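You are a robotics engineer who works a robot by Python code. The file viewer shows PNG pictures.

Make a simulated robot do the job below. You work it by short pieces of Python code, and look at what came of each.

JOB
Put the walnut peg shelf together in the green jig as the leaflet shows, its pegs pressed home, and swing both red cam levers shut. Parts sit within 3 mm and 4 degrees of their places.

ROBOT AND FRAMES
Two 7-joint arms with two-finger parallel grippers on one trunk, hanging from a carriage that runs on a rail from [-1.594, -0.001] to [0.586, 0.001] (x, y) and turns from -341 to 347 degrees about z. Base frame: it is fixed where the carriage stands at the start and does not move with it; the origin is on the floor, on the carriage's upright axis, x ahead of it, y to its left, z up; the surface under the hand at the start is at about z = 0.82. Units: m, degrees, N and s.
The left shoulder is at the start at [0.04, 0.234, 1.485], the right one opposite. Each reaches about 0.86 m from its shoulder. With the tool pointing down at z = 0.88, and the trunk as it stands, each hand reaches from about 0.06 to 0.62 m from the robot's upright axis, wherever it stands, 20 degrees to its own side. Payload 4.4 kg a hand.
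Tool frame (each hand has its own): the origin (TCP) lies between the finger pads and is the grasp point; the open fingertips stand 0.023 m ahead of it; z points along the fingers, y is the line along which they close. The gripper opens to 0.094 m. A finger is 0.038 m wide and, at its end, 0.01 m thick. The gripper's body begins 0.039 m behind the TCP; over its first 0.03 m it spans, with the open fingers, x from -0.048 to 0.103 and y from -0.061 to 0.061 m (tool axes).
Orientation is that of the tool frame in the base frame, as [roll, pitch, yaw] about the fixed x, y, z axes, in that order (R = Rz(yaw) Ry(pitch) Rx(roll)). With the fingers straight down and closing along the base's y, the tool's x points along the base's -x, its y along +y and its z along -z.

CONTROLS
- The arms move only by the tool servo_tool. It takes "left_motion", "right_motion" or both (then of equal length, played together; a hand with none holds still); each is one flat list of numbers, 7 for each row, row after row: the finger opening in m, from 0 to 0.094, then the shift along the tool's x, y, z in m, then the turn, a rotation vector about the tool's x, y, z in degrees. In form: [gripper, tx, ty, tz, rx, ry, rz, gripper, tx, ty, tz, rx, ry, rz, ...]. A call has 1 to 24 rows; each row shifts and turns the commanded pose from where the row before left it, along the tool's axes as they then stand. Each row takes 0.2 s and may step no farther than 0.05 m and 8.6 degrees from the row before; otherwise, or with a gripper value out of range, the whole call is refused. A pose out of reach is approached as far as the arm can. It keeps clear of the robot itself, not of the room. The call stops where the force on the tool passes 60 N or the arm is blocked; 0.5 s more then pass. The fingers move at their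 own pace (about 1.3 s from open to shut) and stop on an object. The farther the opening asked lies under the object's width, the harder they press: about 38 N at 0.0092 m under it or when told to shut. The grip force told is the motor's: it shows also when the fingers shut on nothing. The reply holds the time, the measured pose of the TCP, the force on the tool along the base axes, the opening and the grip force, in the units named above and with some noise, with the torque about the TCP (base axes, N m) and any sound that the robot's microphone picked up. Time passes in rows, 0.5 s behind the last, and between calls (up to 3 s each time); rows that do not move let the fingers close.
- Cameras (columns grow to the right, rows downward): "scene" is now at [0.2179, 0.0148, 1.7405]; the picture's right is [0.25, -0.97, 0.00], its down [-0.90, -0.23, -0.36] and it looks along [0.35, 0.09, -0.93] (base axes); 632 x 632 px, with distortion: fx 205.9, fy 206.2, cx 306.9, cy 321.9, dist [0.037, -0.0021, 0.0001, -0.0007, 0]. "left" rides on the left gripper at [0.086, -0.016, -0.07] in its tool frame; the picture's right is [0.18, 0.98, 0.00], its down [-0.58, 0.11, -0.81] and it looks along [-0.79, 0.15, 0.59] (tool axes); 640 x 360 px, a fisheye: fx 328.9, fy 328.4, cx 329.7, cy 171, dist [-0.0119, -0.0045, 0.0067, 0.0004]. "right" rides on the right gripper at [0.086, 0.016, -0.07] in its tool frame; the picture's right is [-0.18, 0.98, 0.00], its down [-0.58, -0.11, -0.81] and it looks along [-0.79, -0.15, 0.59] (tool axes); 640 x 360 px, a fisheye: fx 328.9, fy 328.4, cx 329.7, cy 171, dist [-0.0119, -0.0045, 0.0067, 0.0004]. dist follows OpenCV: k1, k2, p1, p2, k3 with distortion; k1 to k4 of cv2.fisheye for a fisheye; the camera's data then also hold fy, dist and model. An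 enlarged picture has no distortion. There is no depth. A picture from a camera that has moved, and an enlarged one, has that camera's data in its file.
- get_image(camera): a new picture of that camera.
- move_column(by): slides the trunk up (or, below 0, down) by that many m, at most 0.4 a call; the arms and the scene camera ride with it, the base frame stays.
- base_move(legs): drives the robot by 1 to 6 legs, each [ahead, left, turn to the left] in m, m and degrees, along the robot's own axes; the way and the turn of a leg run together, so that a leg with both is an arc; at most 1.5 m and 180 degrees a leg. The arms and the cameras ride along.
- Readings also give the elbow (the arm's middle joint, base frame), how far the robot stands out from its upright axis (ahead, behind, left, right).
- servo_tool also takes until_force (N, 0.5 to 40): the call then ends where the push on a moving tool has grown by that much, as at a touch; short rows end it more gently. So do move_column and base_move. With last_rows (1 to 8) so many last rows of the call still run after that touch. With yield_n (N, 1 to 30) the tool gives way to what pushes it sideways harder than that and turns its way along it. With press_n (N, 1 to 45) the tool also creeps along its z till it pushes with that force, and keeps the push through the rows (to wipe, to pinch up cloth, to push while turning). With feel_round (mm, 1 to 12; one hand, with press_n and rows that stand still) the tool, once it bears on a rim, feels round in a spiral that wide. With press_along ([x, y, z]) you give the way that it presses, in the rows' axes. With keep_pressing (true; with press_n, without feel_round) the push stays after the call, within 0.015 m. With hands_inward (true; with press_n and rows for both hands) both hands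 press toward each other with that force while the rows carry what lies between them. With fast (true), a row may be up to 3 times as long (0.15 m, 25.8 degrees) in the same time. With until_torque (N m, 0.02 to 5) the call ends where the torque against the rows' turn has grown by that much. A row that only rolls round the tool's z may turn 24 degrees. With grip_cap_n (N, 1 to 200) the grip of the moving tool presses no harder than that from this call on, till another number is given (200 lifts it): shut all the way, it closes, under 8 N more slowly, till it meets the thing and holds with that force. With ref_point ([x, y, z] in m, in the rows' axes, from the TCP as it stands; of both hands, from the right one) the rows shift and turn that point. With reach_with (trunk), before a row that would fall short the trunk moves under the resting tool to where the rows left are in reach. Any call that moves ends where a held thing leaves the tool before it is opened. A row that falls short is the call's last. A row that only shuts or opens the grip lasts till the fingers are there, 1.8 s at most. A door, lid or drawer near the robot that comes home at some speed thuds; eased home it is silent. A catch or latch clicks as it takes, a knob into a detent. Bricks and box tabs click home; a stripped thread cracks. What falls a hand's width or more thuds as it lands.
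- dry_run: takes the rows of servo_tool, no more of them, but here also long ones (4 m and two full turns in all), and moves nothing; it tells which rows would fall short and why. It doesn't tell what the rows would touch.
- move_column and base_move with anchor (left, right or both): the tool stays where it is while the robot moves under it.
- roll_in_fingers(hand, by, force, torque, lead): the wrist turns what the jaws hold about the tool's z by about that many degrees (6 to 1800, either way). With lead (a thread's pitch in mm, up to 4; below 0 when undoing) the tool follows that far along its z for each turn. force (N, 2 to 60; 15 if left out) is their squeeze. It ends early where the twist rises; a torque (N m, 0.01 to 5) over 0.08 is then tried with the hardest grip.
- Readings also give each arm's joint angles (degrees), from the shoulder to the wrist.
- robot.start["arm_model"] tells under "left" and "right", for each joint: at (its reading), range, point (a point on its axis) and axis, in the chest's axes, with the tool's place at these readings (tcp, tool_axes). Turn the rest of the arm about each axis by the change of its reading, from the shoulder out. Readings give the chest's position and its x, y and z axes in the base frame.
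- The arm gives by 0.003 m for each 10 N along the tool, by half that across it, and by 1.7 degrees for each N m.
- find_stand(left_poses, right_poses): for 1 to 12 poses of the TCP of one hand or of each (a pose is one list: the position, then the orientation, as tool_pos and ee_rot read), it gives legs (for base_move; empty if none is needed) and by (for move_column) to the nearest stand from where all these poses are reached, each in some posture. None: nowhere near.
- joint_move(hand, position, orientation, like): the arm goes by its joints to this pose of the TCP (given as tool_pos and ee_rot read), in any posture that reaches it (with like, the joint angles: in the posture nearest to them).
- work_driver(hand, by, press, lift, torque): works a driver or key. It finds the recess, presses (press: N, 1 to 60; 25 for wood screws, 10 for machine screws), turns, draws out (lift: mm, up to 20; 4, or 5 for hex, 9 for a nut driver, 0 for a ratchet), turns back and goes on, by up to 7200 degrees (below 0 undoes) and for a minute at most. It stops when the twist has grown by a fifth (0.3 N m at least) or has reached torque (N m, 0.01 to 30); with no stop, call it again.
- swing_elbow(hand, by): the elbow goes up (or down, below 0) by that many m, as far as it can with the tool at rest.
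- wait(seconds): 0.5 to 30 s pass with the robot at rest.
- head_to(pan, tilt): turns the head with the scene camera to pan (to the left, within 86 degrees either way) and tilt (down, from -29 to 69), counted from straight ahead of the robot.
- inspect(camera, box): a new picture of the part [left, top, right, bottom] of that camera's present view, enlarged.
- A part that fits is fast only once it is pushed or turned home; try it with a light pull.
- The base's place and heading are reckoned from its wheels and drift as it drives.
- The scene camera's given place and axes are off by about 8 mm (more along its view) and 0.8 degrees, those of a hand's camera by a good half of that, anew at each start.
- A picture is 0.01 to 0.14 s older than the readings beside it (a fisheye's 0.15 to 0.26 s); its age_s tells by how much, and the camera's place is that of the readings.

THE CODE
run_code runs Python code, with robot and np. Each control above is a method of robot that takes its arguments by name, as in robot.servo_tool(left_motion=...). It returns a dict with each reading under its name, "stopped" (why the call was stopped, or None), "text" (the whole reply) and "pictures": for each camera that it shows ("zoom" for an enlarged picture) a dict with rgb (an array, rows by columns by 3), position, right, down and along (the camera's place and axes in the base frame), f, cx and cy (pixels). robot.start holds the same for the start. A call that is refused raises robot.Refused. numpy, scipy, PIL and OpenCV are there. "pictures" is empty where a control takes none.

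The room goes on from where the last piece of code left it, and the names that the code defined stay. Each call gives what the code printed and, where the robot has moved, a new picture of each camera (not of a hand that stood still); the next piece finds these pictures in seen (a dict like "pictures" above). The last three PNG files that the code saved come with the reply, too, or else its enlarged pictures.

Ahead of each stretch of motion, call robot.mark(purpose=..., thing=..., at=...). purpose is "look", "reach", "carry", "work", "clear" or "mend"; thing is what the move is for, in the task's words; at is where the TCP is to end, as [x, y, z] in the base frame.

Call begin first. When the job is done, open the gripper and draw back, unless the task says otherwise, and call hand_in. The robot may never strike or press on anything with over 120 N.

Request:
begin()

```text
The code runs in /workdir/runs/start0.
time: 0.0
left_tool_pos: [0.5048, 0.2797, 1.1863]
left_ee_rot: [-180.0, 0.0, 179.9]
left_force: [-0.2, 0.8, -0.3]
left_ft_torque: [0.02, -0.02, -0.01]
left_width: 0.0941
left_finger_force: 0.0
left_joint angles: [40.9, 42.3, -42.8, 103.0, 57.9, -105.0, 41.6]
left_elbow: [0.2463, 0.4687, 1.2776]
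right_tool_pos: [0.5659, -0.1582, 1.1481]
right_ee_rot: [-179.9, 0.0, -179.9]
right_force: [0.2, 1.6, 1.0]
right_ft_torque: [0.01, 0.01, 0.01]
right_width: 0.0943
right_finger_force: 0.2
right_joint angles: [51.5, 26.0, -57.6, 85.0, 54.6, -98.0, 46.4]
right_elbow: [0.3197, -0.3734, 1.2822]
trunk travel left (down, up): [-0.622, 0.148]
robot x, y, heading: [-0.0023, -0.0002, 0.1]
stands out: [0.62, 0.094, 0.555, 0.459]
chest position: [-0.0002, 0.0001, 1.4862]
chest axes: [[1.0, 0.0, 0.0], [0.0, 1.0, 0.0], [0.0, 0.0, 1.0]]
head pan, tilt: [14.3, 68.8]
at 0 s; pictures: scene, right, left
```

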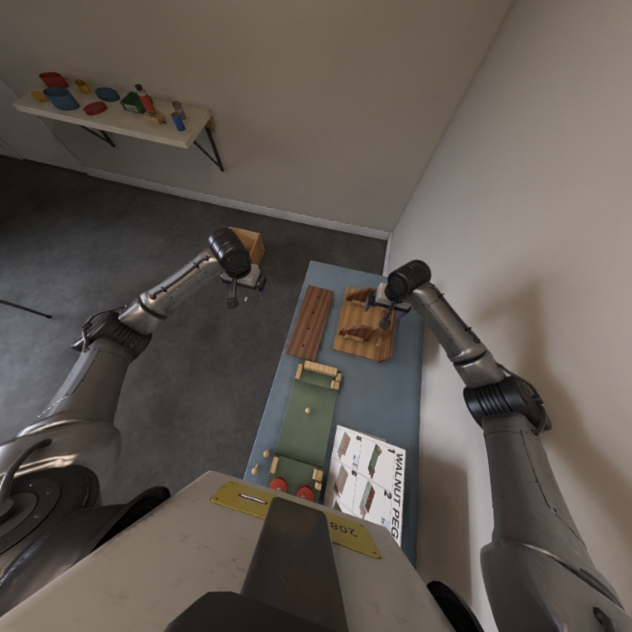

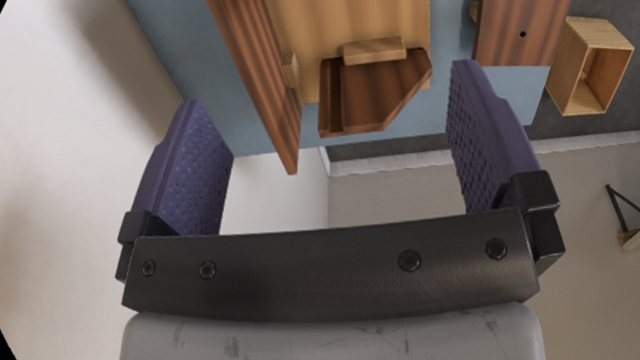

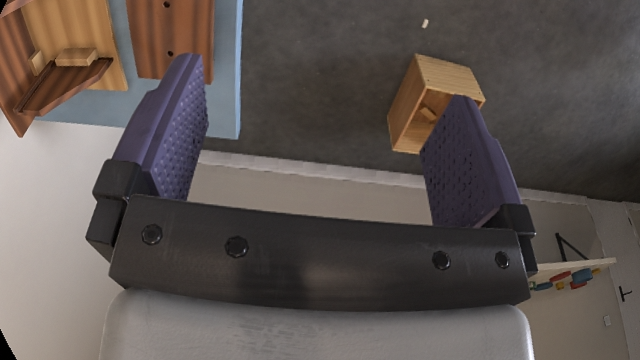

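```python
from PIL import Image
import json
s=robot.start
print(s.keys())
for k,v in s['pictures'].items():
    print(k,{a:b for a,b in v.items() if a!='rgb'})
print(s['arm_model'])
def zoom(cam,box,name=None):
    r=robot.inspect(camera=cam,box=box)
    p=r['pictures']['zoom']
    if name: Image.fromarray(p['rgb']).save(name)
    return p
z1=zoom('scene',[315,420,420,525],'z1.png')
z2=zoom('scene',[235,350,365,505],'z2.png')
z3=zoom('scene',[280,260,410,380],'z3.png')
print({a:b for a,b in z1.items() if a!='rgb'},z1['rgb'].shape)
```

```text
dict_keys(['stopped', 'text', 'time', 'left_tool_pos', 'left_ee_rot', 'left_force', 'left_ft_torque', 'left_width', 'left_finger_force', 'left_joint angles', 'left_elbow', 'right_tool_pos', 'right_ee_rot', 'right_force', 'right_ft_torque', 'right_width', 'right_finger_force', 'right_joint angles', 'right_elbow', 'trunk travel left (down, up)', 'robot x, y, heading', 'stands out', 'chest position', 'chest axes', 'head pan, tilt', 'pictures', 'arm_model'])
scene {'position': array([0.2179, 0.0148, 1.7405]), 'right': array([ 0.2473, -0.9689,  0.    ]), 'down': array([-0.9031, -0.2305, -0.3624]), 'along': array([ 0.3511,  0.0896, -0.932 ]), 'f': 205.9, 'cx': 306.9, 'cy': 321.9, 'fy': 206.2, 'dist': array([ 0.037 , -0.0021,  0.0001, -0.0007,  0.    ]), 'model': 'radial', 'age_s': 0.05}
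right {'position': array([ 0.4788, -0.1404,  1.2169]), 'right': array([1.838e-01, 9.829e-01, 2.000e-04]), 'down': array([ 0.5807, -0.1088,  0.8068]), 'along': array([ 0.7931, -0.1483, -0.5909]), 'f': 328.9, 'cx': 329.7, 'cy': 171.0, 'fy': 328.4, 'dist': array([-0.0119, -0.0045,  0.0067,  0.0004]), 'model': 'fisheye', 'age_s': 0.236}
left {'position': array([0.4183, 0.2635, 1.2552]), 'right': array([-0.185 ,  0.9827, -0.0019]), 'down': array([0.5818, 0.1111, 0.8057]), 'along': array([ 0.792 ,  0.148 , -0.5923]), 'f': 328.9, 'cx': 329.7, 'cy': 171.0, 'fy': 328.4, 'dist': array([-0.0119, -0.0045,  0.0067,  0.0004]), 'model': 'fisheye', 'age_s': 0.201}
{'left': {'at': [40.94, 42.28, -42.76, 103.0, 57.87, -104.98, 41.57], 'range': [[-66.0, 170.0], [-23.0, 147.0], [-147.0, 147.0], [2.0, 144.0], [-164.0, 164.0], [-115.0, 115.0], [-172.0, 172.0]], 'point': [[0.04, 0.1614, 0.0], [0.04, 0.2344, 0.0], [0.0945, 0.3099, -0.0628], [0.2482, 0.4706, -0.205], [0.3443, 0.4208, -0.1942], [0.5044, 0.279, -0.137], [0.5043, 0.279, -0.192]], 'axis': [[0.0, -1.0, 0.0], [0.7555, 0.0, 0.6552], [-0.4847, -0.6728, 0.5589], [-0.1892, -0.5432, -0.818], [-0.723, 0.6407, -0.2583], [-0.6633, -0.7484, 0.0001], [0.0002, 0.0, 1.0]], 'slides': [False, False, False, False, False, False, False], 'tcp': [0.5043, 0.279, -0.299], 'tool_axes': [[-1.0, -0.0003, 0.0002], [-0.0003, 1.0, 0.0], [-0.0002, 0.0, -1.0]]}, 'right': {'at': [51.55, 26.04, -57.62, 84.97, 54.62, -98.0, 46.38], 'range': [[-66.0, 170.0], [-23.0, 147.0], [-147.0, 147.0], [2.0, 144.0], [-164.0, 164.0], [-115.0, 115.0], [-172.0, 172.0]], 'point': [[0.04, -0.1614, 0.0], [0.04, -0.2343, 0.0], [0.1191, -0.2837, -0.0627], [0.323, -0.375, -0.2033], [0.4143, -0.3161, -0.2067], [0.5654, -0.1573, -0.1759], [0.5654, -0.1573, -0.2309]], 'axis': [[0.0, -1.0,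 0.0], [-0.6218, 0.0, -0.7831], [0.7036, -0.4391, -0.5587], [0.341, -0.4811, 0.8076], [0.6826, 0.7174, 0.1391], [0.7244, -0.6894, 0.0004], [0.0003, -0.0003, -1.0]], 'slides': [False, False, False, False, False, False, False], 'tcp': [0.5654, -0.1573, -0.3379], 'tool_axes': [[-1.0, -0.0008, -0.0003], [-0.0008, 1.0, -0.0003], [0.0003, -0.0003, -1.0]]}}
{'position': array([0.2179, 0.0148, 1.7405]), 'right': array([ 0.2473, -0.9689,  0.    ]), 'down': array([-0.9031, -0.2305, -0.3624]), 'along': array([ 0.3511,  0.0896, -0.932 ]), 'f': 1261.2, 'cx': -49.0, 'cy': -580.6, 'age_s': 0.05} (632, 632, 3)
at 0 s; pictures: z1.png, z2.png, z3.png
```

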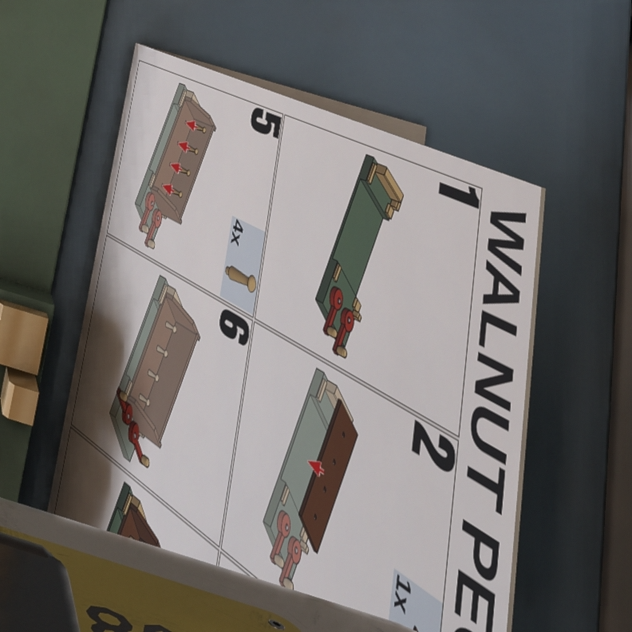

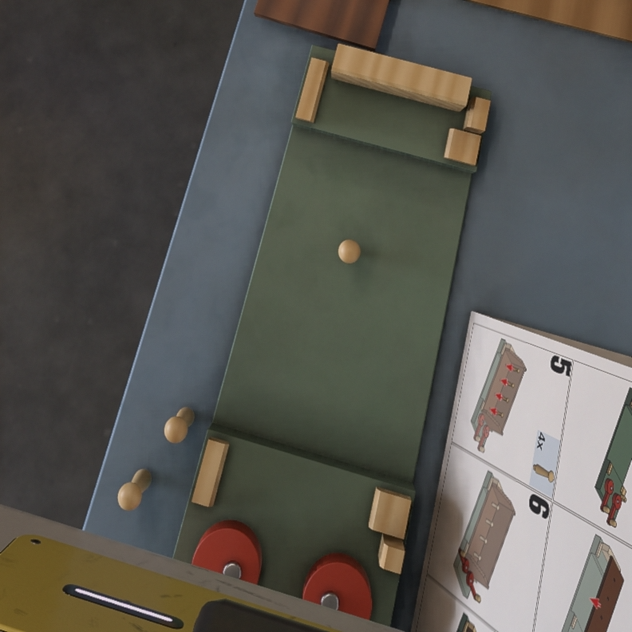

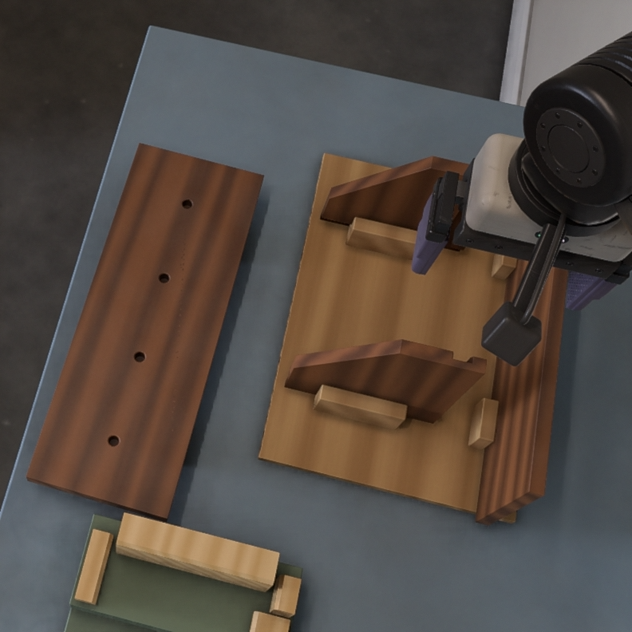

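```python
import cv2
from scipy.spatial.transform import Rotation as Rot
np.set_printoptions(precision=4,suppress=True,linewidth=160)
def ray(p,u,v):
    f=p['f'];fy=p.get('fy',f)
    K=np.array([[f,0,p['cx']],[0,fy,p['cy']],[0,0,1.]])
    pt=np.array([[[u,v]]],float)
    if p.get('model')=='fisheye':
        x,y=cv2.fisheye.undistortPoints(pt,K,np.array(p['dist'],float))[0,0]
    elif p.get('model')=='radial':
        x,y=cv2.undistortPoints(pt,K,np.array(p['dist'],float))[0,0]
    else:
        x,y=(u-p['cx'])/f,(v-p['cy'])/fy
    d=x*np.array(p['right'])+y*np.array(p['down'])+np.array(p['along'])
    return np.array(p['position'],float),d/np.linalg.norm(d)
def onz(p,u,v,z):
    o,d=ray(p,u,v); return o+d*(z-o[2])/d[2]
def proj(p,P):
    P=np.atleast_2d(np.array(P,float))-np.array(p['position'])
    c=np.stack([P@np.array(p['right']),P@np.array(p['down']),P@np.array(p['along'])],1)
    f=p['f'];fy=p.get('fy',f)
    if p.get('model')=='fisheye':
        r=np.hypot(c[:,0],c[:,1]); th=np.arctan2(r,c[:,2]); k=p['dist']
        td=th*(1+k[0]*th**2+k[1]*th**4+k[2]*th**6+k[3]*th**8)
        x=c[:,0]/np.maximum(r,1e-9)*td;y=c[:,1]/np.maximum(r,1e-9)*td
    else:
        x=c[:,0]/c[:,2];y=c[:,1]/c[:,2]
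        if p.get('model')=='radial':
            k1,k2,p1,p2,k3=p['dist'];r2=x*x+y*y;g=1+k1*r2+k2*r2**2+k3*r2**3
            x,y=x*g+2*p1*x*y+p2*(r2+2*x*x),y*g+p1*(r2+2*y*y)+2*p2*x*y
    return np.stack([x*f+p['cx'],y*fy+p['cy']],1)
def tri(obs):
    A=np.zeros((3,3));b=np.zeros(3);rs=[]
    for p,u,v in obs:
        o,d=ray(p,u,v);M=np.eye(3)-np.outer(d,d);A+=M;b+=M@o;rs.append((o,M))
    X=np.linalg.solve(A,b)
    return X,[round(float(np.linalg.norm(M@(X-o)))*1000,1) for o,M in rs]
for n,uv in dict(b1=(140,144),b2=(264,175),b3=(168,515),b4=(27,480),t1=(150,27),tray1=(324,153),tray2=(259,457),tray3=(517,520)).items():
    print(n,onz(z3,*uv,0.83))
for n,uv in dict(j1=(311,46),j2=(491,91),c1=(232,571),c2=(329,602),peg=(349,251),p2=(186,415),p3=(141,478),l=(472,313)).items():
    print(n,onz(z2,*uv,0.83))
z4=zoom('scene',[200,230,480,560],'z4.png')
```

```text
b1 [0.7594 0.1436 0.83  ]
b2 [0.7553 0.0111 0.83  ]
b3 [0.3909 0.0247 0.83  ]
b4 [0.3901 0.1572 0.83  ]
t1 [0.9054 0.1691 0.83  ]
tray1 [ 0.7962 -0.044   0.83  ]
tray2 [ 0.4637 -0.044   0.83  ]
tray3 [ 0.4643 -0.2811  0.83  ]
j1 [0.3737 0.0906 0.83  ]
j2 [ 0.3748 -0.1012  0.83  ]
c1 [-0.0794  0.0387  0.83  ]
c2 [-0.0797 -0.0477  0.83  ]
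peg [0.1914 0.0033 0.83  ]
p2 [0.0216 0.1133 0.83  ]
p3 [-0.0345  0.137   0.83  ]
l [ 0.1679 -0.1225  0.83  ]
at 0 s; pictures: z4.png
```

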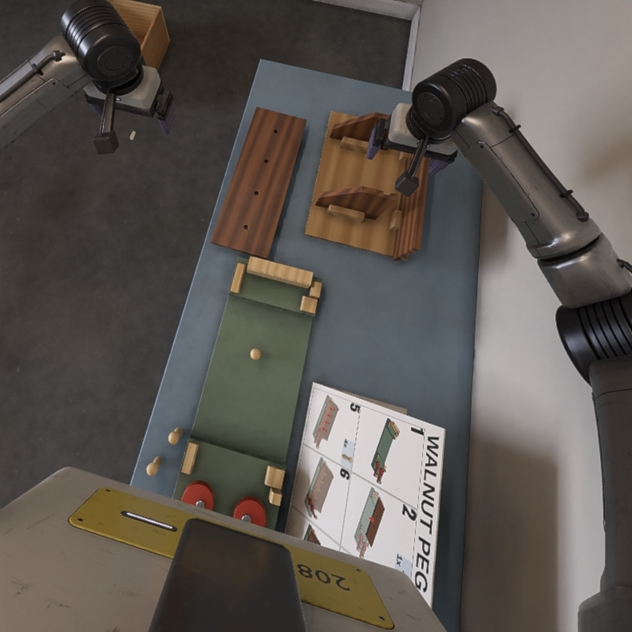

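```python
def zoom_at(cam,P,size=104,name=None,pic=None):
    if pic is None: pic=robot.get_image(camera=cam)['pictures'][cam]
    u,v=proj(pic,P)[0]
    H,W=pic['rgb'].shape[:2]
    sx=size; sy=size*H/W
    l=min(max(u-sx/2,0),W-sx);t=min(max(v-sy/2,0),H-sy)
    return zoom(cam,[int(round(l)),int(round(t)),int(round(l+sx)),int(round(t+sy))],name)
sc0=s['pictures']['scene']
V0={}
for n,P in dict(jigfar=(0.32,0,0.84),jignear=(0.0,0,0.84),board=(0.57,0.08,0.84),tray=(0.6,-0.17,0.87),peg=(0.19,0,0.84),leaf=(0.03,-0.22,0.87)).items():
    V0[n]=zoom_at('scene',P,100,None,sc0)
a=zoom_at('scene',(0.32,0,0.84),60,'a.png',sc0);V0['jigfar2']=a
b=zoom_at('scene',(0.54,-0.17,0.87),70,'b.png',sc0);V0['tray2']=b
c=zoom('scene',[230,283,262,315],'c.png')
print(onz(sc0,388,238,0.),onz(sc0,423,330,0.82),onz(sc0,417,560,0.82))
```

```text
[ 2.0137 -0.4178  0.    ] [ 0.6597 -0.4329  0.82  ] [-0.1392 -0.4408  0.82  ]
at 0 s; pictures: a.png, b.png, c.png
```

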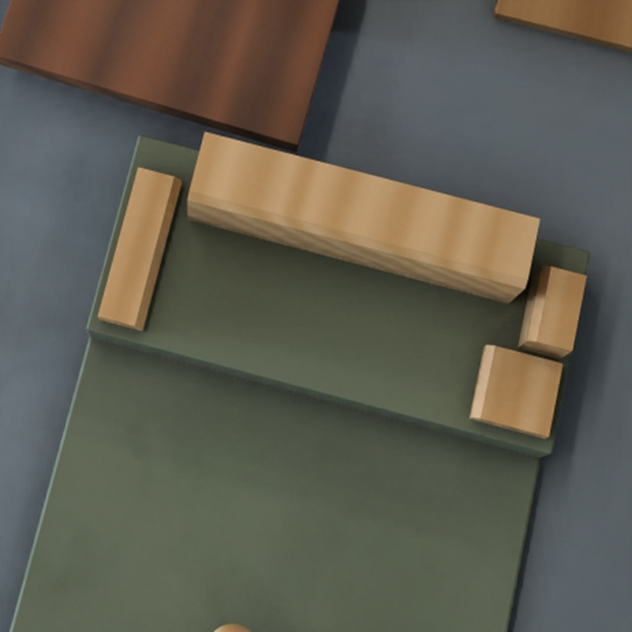

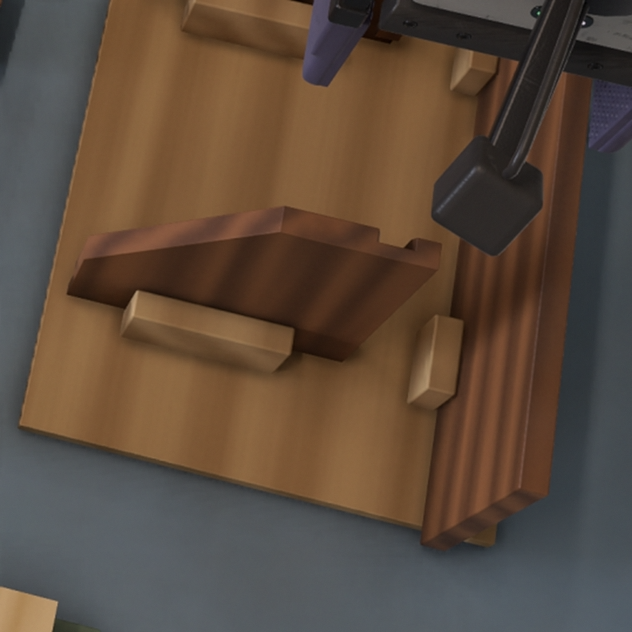

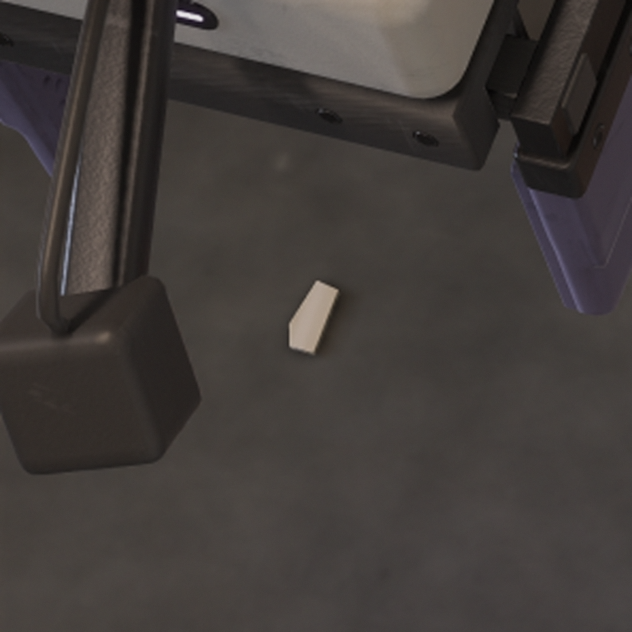

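```python
robot.mark(purpose="look",thing="leaflet and green jig",at=[0.175,0.28,1.186])
r=robot.base_move(legs=[[-0.33,0,0]])
print(r['text'])
sc1=robot.get_image(camera='scene')['pictures']['scene']
print({a:b for a,b in sc1.items() if a!='rgb'})
L=zoom_at('scene',(-0.06,-0.22,0.87),140,'a.png',sc1)
J=zoom_at('scene',(-0.06,0.03,0.83),100,'b.png',sc1)
```

```text
time: 2.4
left_tool_pos: [0.1731, 0.281, 1.1866]
left_ee_rot: [-179.9, 0.0, -179.7]
left_force: [0.0, 0.4, 0.5]
left_ft_torque: [-0.03, 0.02, 0.01]
left_width: 0.0941
left_finger_force: 0.1
left_joint angles: [40.9, 42.3, -42.8, 103.0, 57.9, -105.0, 41.6]
left_elbow: [-0.0823, 0.4676, 1.2782]
right_tool_pos: [0.2359, -0.1567, 1.1479]
right_ee_rot: [179.9, 0.0, -179.7]
right_force: [0.3, 0.5, -0.4]
right_ft_torque: [-0.01, 0.02, -0.01]
right_width: 0.0943
right_finger_force: 0.0
right_joint angles: [51.6, 26.1, -57.6, 85.0, 54.6, -98.0, 46.4]
right_elbow: [-0.0065, -0.3758, 1.2823]
trunk travel left (down, up): [-0.622, 0.148]
robot x, y, heading: [-0.3292, -0.0034, 0.1]
stands out: [0.62, 0.094, 0.555, 0.459]
chest position: [-0.3305, -0.0007, 1.4848]
chest axes: [[1.0, 0.0039, -0.0002], [-0.0039, 1.0, 0.0], [0.0002, 0.0, 1.0]]
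head pan, tilt: [14.3, 68.8]
{'position': array([-0.1117,  0.0152,  1.7404]), 'right': array([ 0.2511, -0.968 ,  0.    ]), 'down': array([-0.9023, -0.234 , -0.3622]), 'along': array([ 0.3506,  0.091 , -0.9321]), 'f': 205.9, 'cx': 306.9, 'cy': 321.9, 'fy': 206.2, 'dist': array([ 0.037 , -0.0021,  0.0001, -0.0007,  0.    ]), 'model': 'radial', 'age_s': 0.046}
at 2 s; pictures: scene, right, left, a.png, b.png
```

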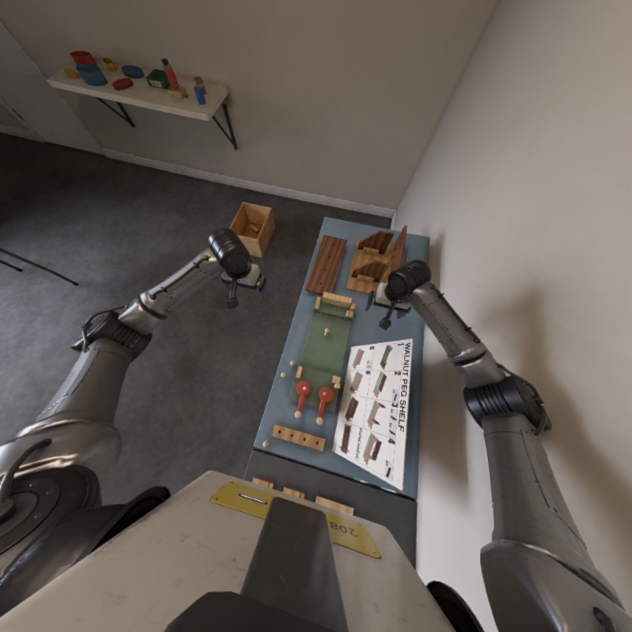

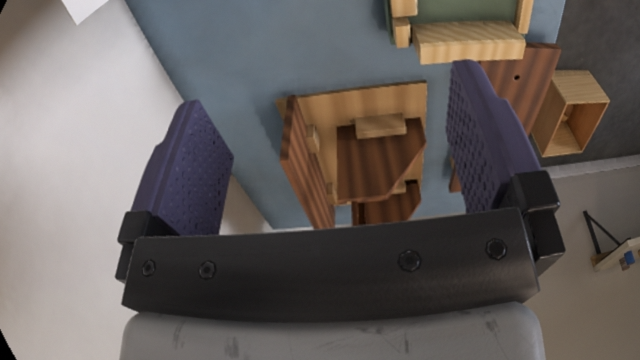

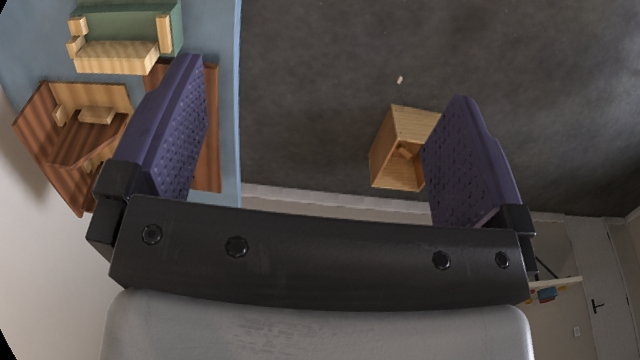

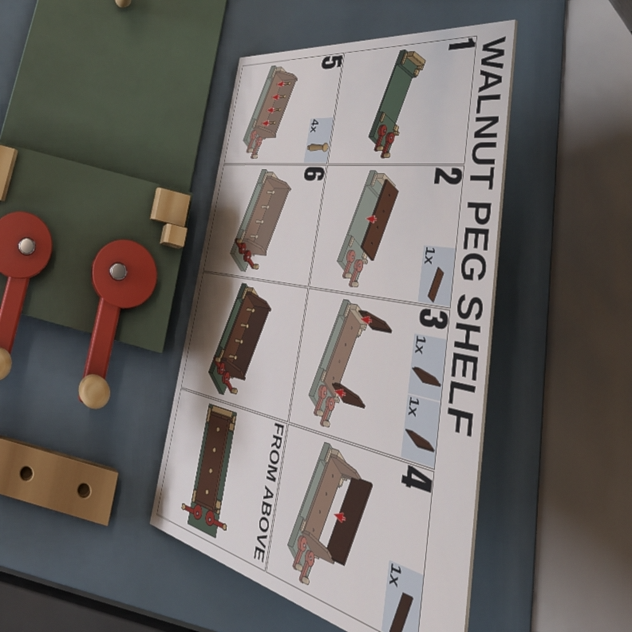

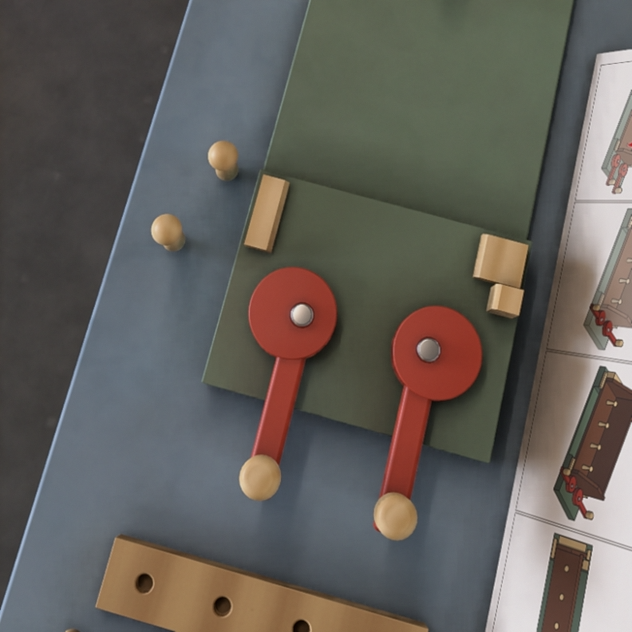

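```python
# leaflet corners in L: TL(515,20) TR(~456,672) BR(151,523) BL(240,57). use panel-grid points
src=np.float32([[476,36],[458,172],[435,470],[418,632],[160,520],[245,62]])
# homography from grid: panel corners
gs=np.float32([[475,36],[245,62],[181,389],[435,470]])
gd=np.float32([[0,0],[0,2],[3,2],[3,0]])
Hh=cv2.getPerspectiveTransform(gd,gs)
def panel(i,j,N=760,lo=0.0,hi=1.0):
    c=cv2.perspectiveTransform(np.float32([[[i+.5,j+.55]]]),Hh)[0,0]
    o,d=ray(L,*c)
    z=zoom_at('scene',o+d*0.9,56,None,sc1)
    g=np.stack(np.meshgrid(np.linspace(i+lo,i+hi,N),np.linspace(j+lo,j+hi,N)),-1).reshape(-1,1,2).astype(np.float32)
    uv=cv2.perspectiveTransform(g,Hh).reshape(N,N,2)
    mx=(uv[...,0]-L['cx'])/L['f']*z['f']+z['cx'];my=(uv[...,1]-L['cy'])/L['f']*z['f']+z['cy']
    return cv2.remap(z['rgb'],mx.astype(np.float32),my.astype(np.float32),cv2.INTER_CUBIC)
ps=[panel(i,j) for j in (0,1) for i in range(4)]
Image.fromarray(np.hstack(ps[0:2])).save('l12.png')
Image.fromarray(np.hstack(ps[2:4])).save('l34.png')
Image.fromarray(np.hstack(ps[4:6])).save('l56.png')
Image.fromarray(np.hstack(ps[6:8])).save('l78.png')
```

```text
at 2 s; pictures: l34.png, l56.png, l78.png
```

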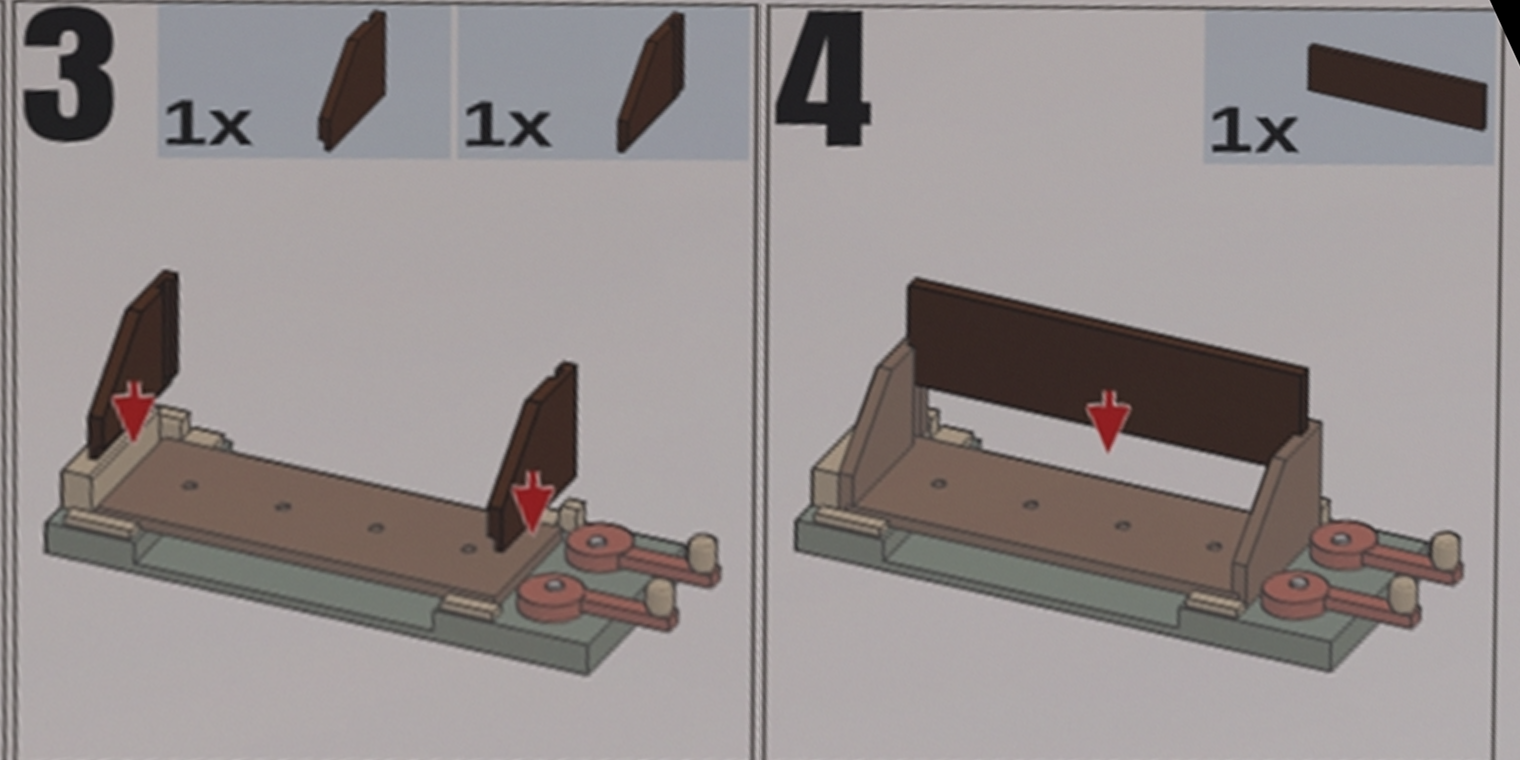

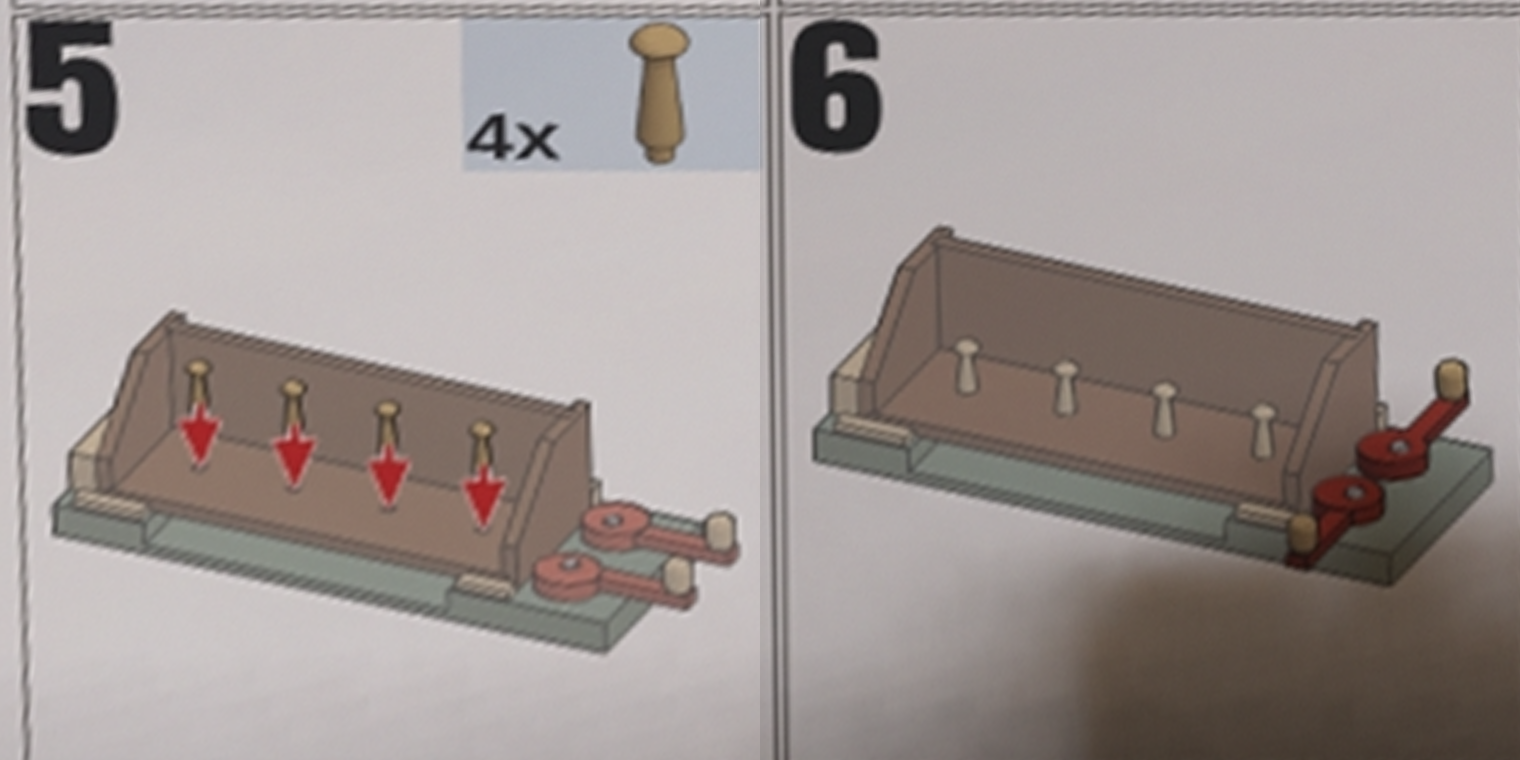

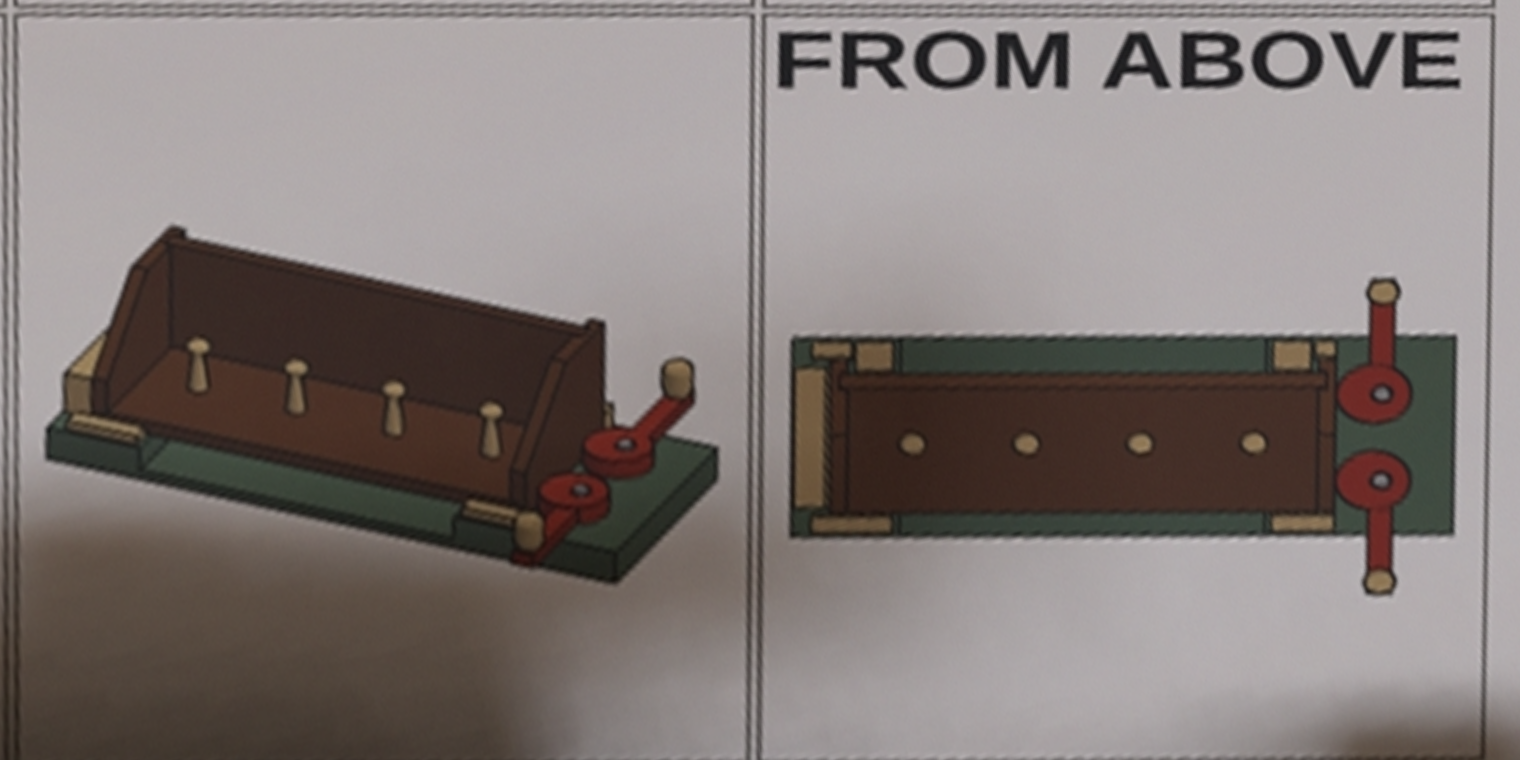

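View /workdir/runs/start0/l12.png

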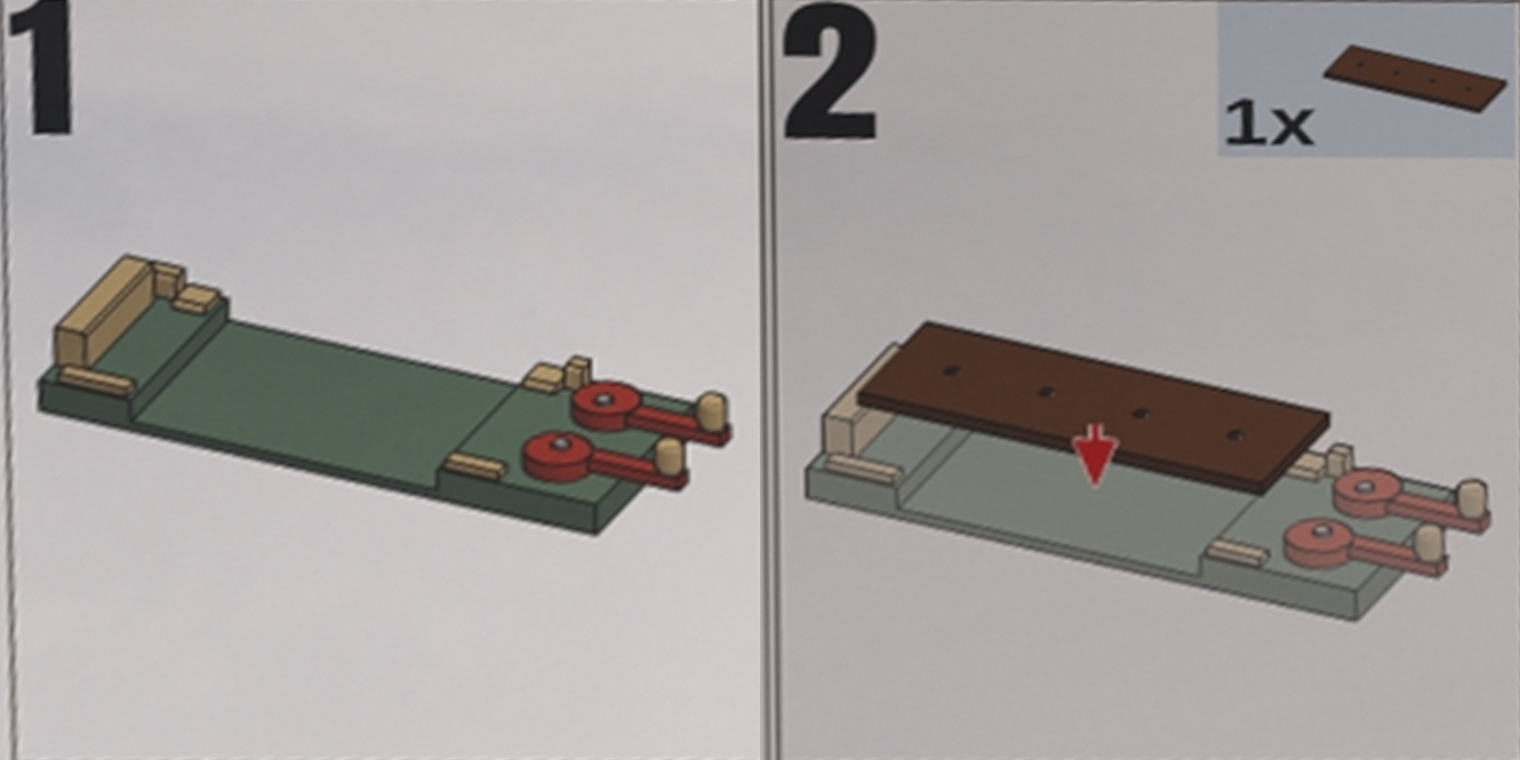

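```python
V1={}
H1={k:seen[k] for k in ('left','right')} if 'left' in seen else {k:robot.get_image(camera=k)['pictures'][k] for k in ('left','right')}
R1=r
V1['jigfar']=zoom_at('scene',(0.33,0,0.85),56,'a.png',sc1)
V1['tray']=zoom_at('scene',(0.6,-0.08,0.87),110,'b.png',sc1)
V1['near']=zoom_at('scene',(-0.2,0.03,0.83),130,'c.png',sc1)
V1['J']=J
```

```text
at 2 s; pictures: a.png, b.png, c.png
```

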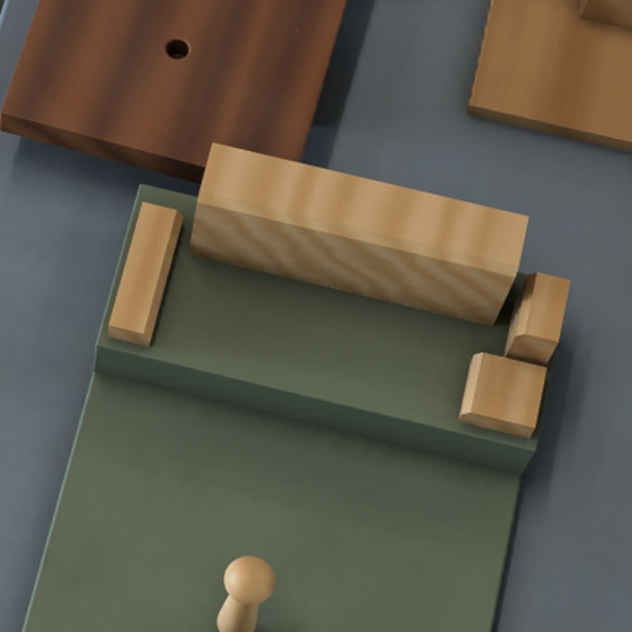

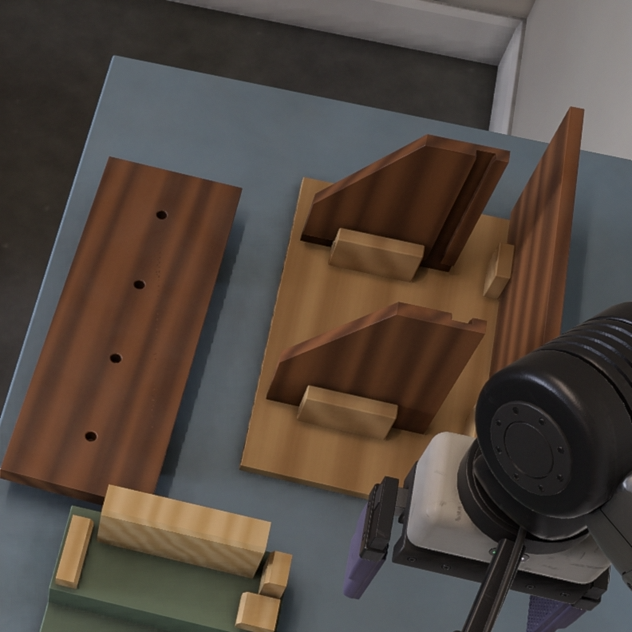

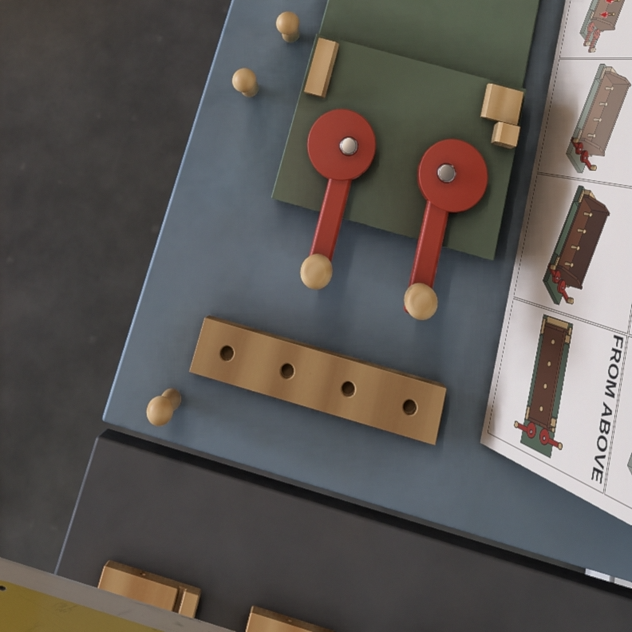

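```python
for i in range(3):
    for c in ('scene','left','right'):
        q=robot.get_image(camera=c); p=q['pictures'][c]
        print(c,p['position'],p['right'],p['along'])
print(q.keys(), q['text'])
V1['R']=zoom('right',[360,0,580,124],'a.png')
V1['Lf']=zoom('left',[0,0,280,158],'b.png')
V1['R2']=zoom('right',[220,70,500,228],'c.png')
print(V1['R']['rgb'].shape,{a:b for a,b in V1['R'].items() if a!='rgb'})
```

```text
scene [-0.1117  0.0152  1.7404] [ 0.2511 -0.968   0.    ] [ 0.3506  0.091  -0.9321]
left [0.0861 0.2635 1.2556] [-0.1895  0.9819 -0.0001] [ 0.7917  0.1526 -0.5915]
right [ 0.1507 -0.1396  1.2182] [ 0.1786  0.9839 -0.0023] [ 0.7928 -0.1453 -0.5919]
scene [-0.1117  0.0152  1.7404] [ 0.2511 -0.968   0.    ] [ 0.3506  0.091  -0.9321]
left [0.0861 0.2635 1.2556] [-0.1895  0.9819 -0.0001] [ 0.7917  0.1526 -0.5915]
right [ 0.1507 -0.1396  1.2182] [ 0.1786  0.9839 -0.0023] [ 0.7928 -0.1453 -0.5919]
scene [-0.1117  0.0152  1.7404] [ 0.2511 -0.968   0.    ] [ 0.3506  0.091  -0.9321]
left [0.0861 0.2635 1.2556] [-0.1895  0.9819 -0.0001] [ 0.7917  0.1526 -0.5915]
right [ 0.1507 -0.1396  1.2182] [ 0.1786  0.9839 -0.0023] [ 0.7928 -0.1453 -0.5919]
dict_keys(['stopped', 'text', 'taken', 'pictures']) taken
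(640, 640, 3) {'position': array([ 0.1507, -0.1396,  1.2182]), 'right': array([ 0.1786,  0.9839, -0.0023]), 'down': array([ 0.5828, -0.104 ,  0.806 ]), 'along': array([ 0.7928, -0.1453, -0.5919]), 'f': 630.5, 'cx': -58.8, 'cy': 604.5, 'age_s': 0.232}
at 2 s; pictures: a.png, b.png, c.png
```

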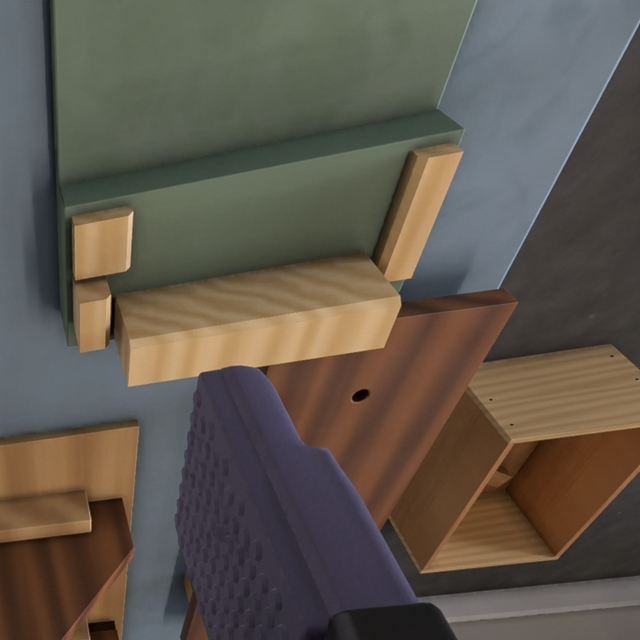

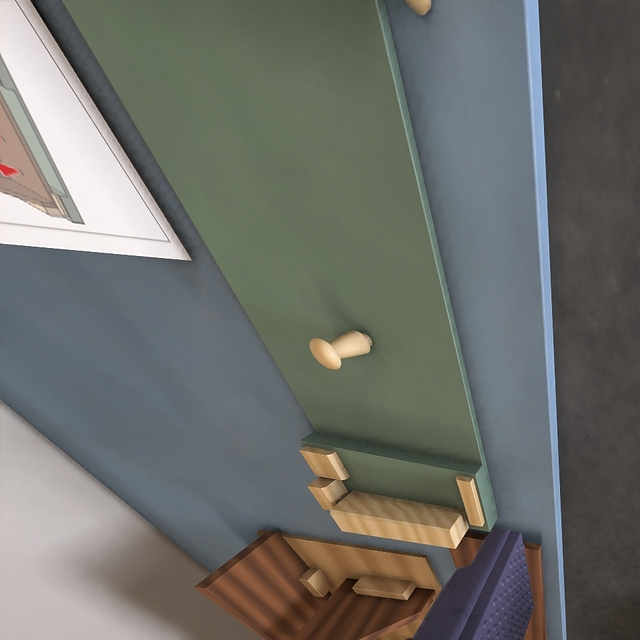

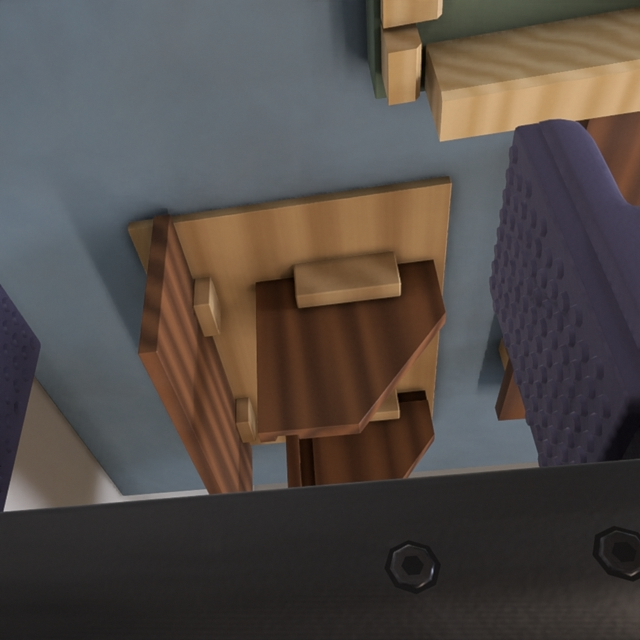

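```python
V1['sideF']=zoom_at('scene',(0.72,-0.135,0.875),42,'a.png',sc1)
V1['sideN']=zoom_at('scene',(0.53,-0.135,0.875),46,'b.png',sc1)
V1['peg']=zoom_at('scene',(0.19,0.003,0.85),20,'c.png',sc1)
```

```text
at 2 s; pictures: a.png, b.png, c.png
```

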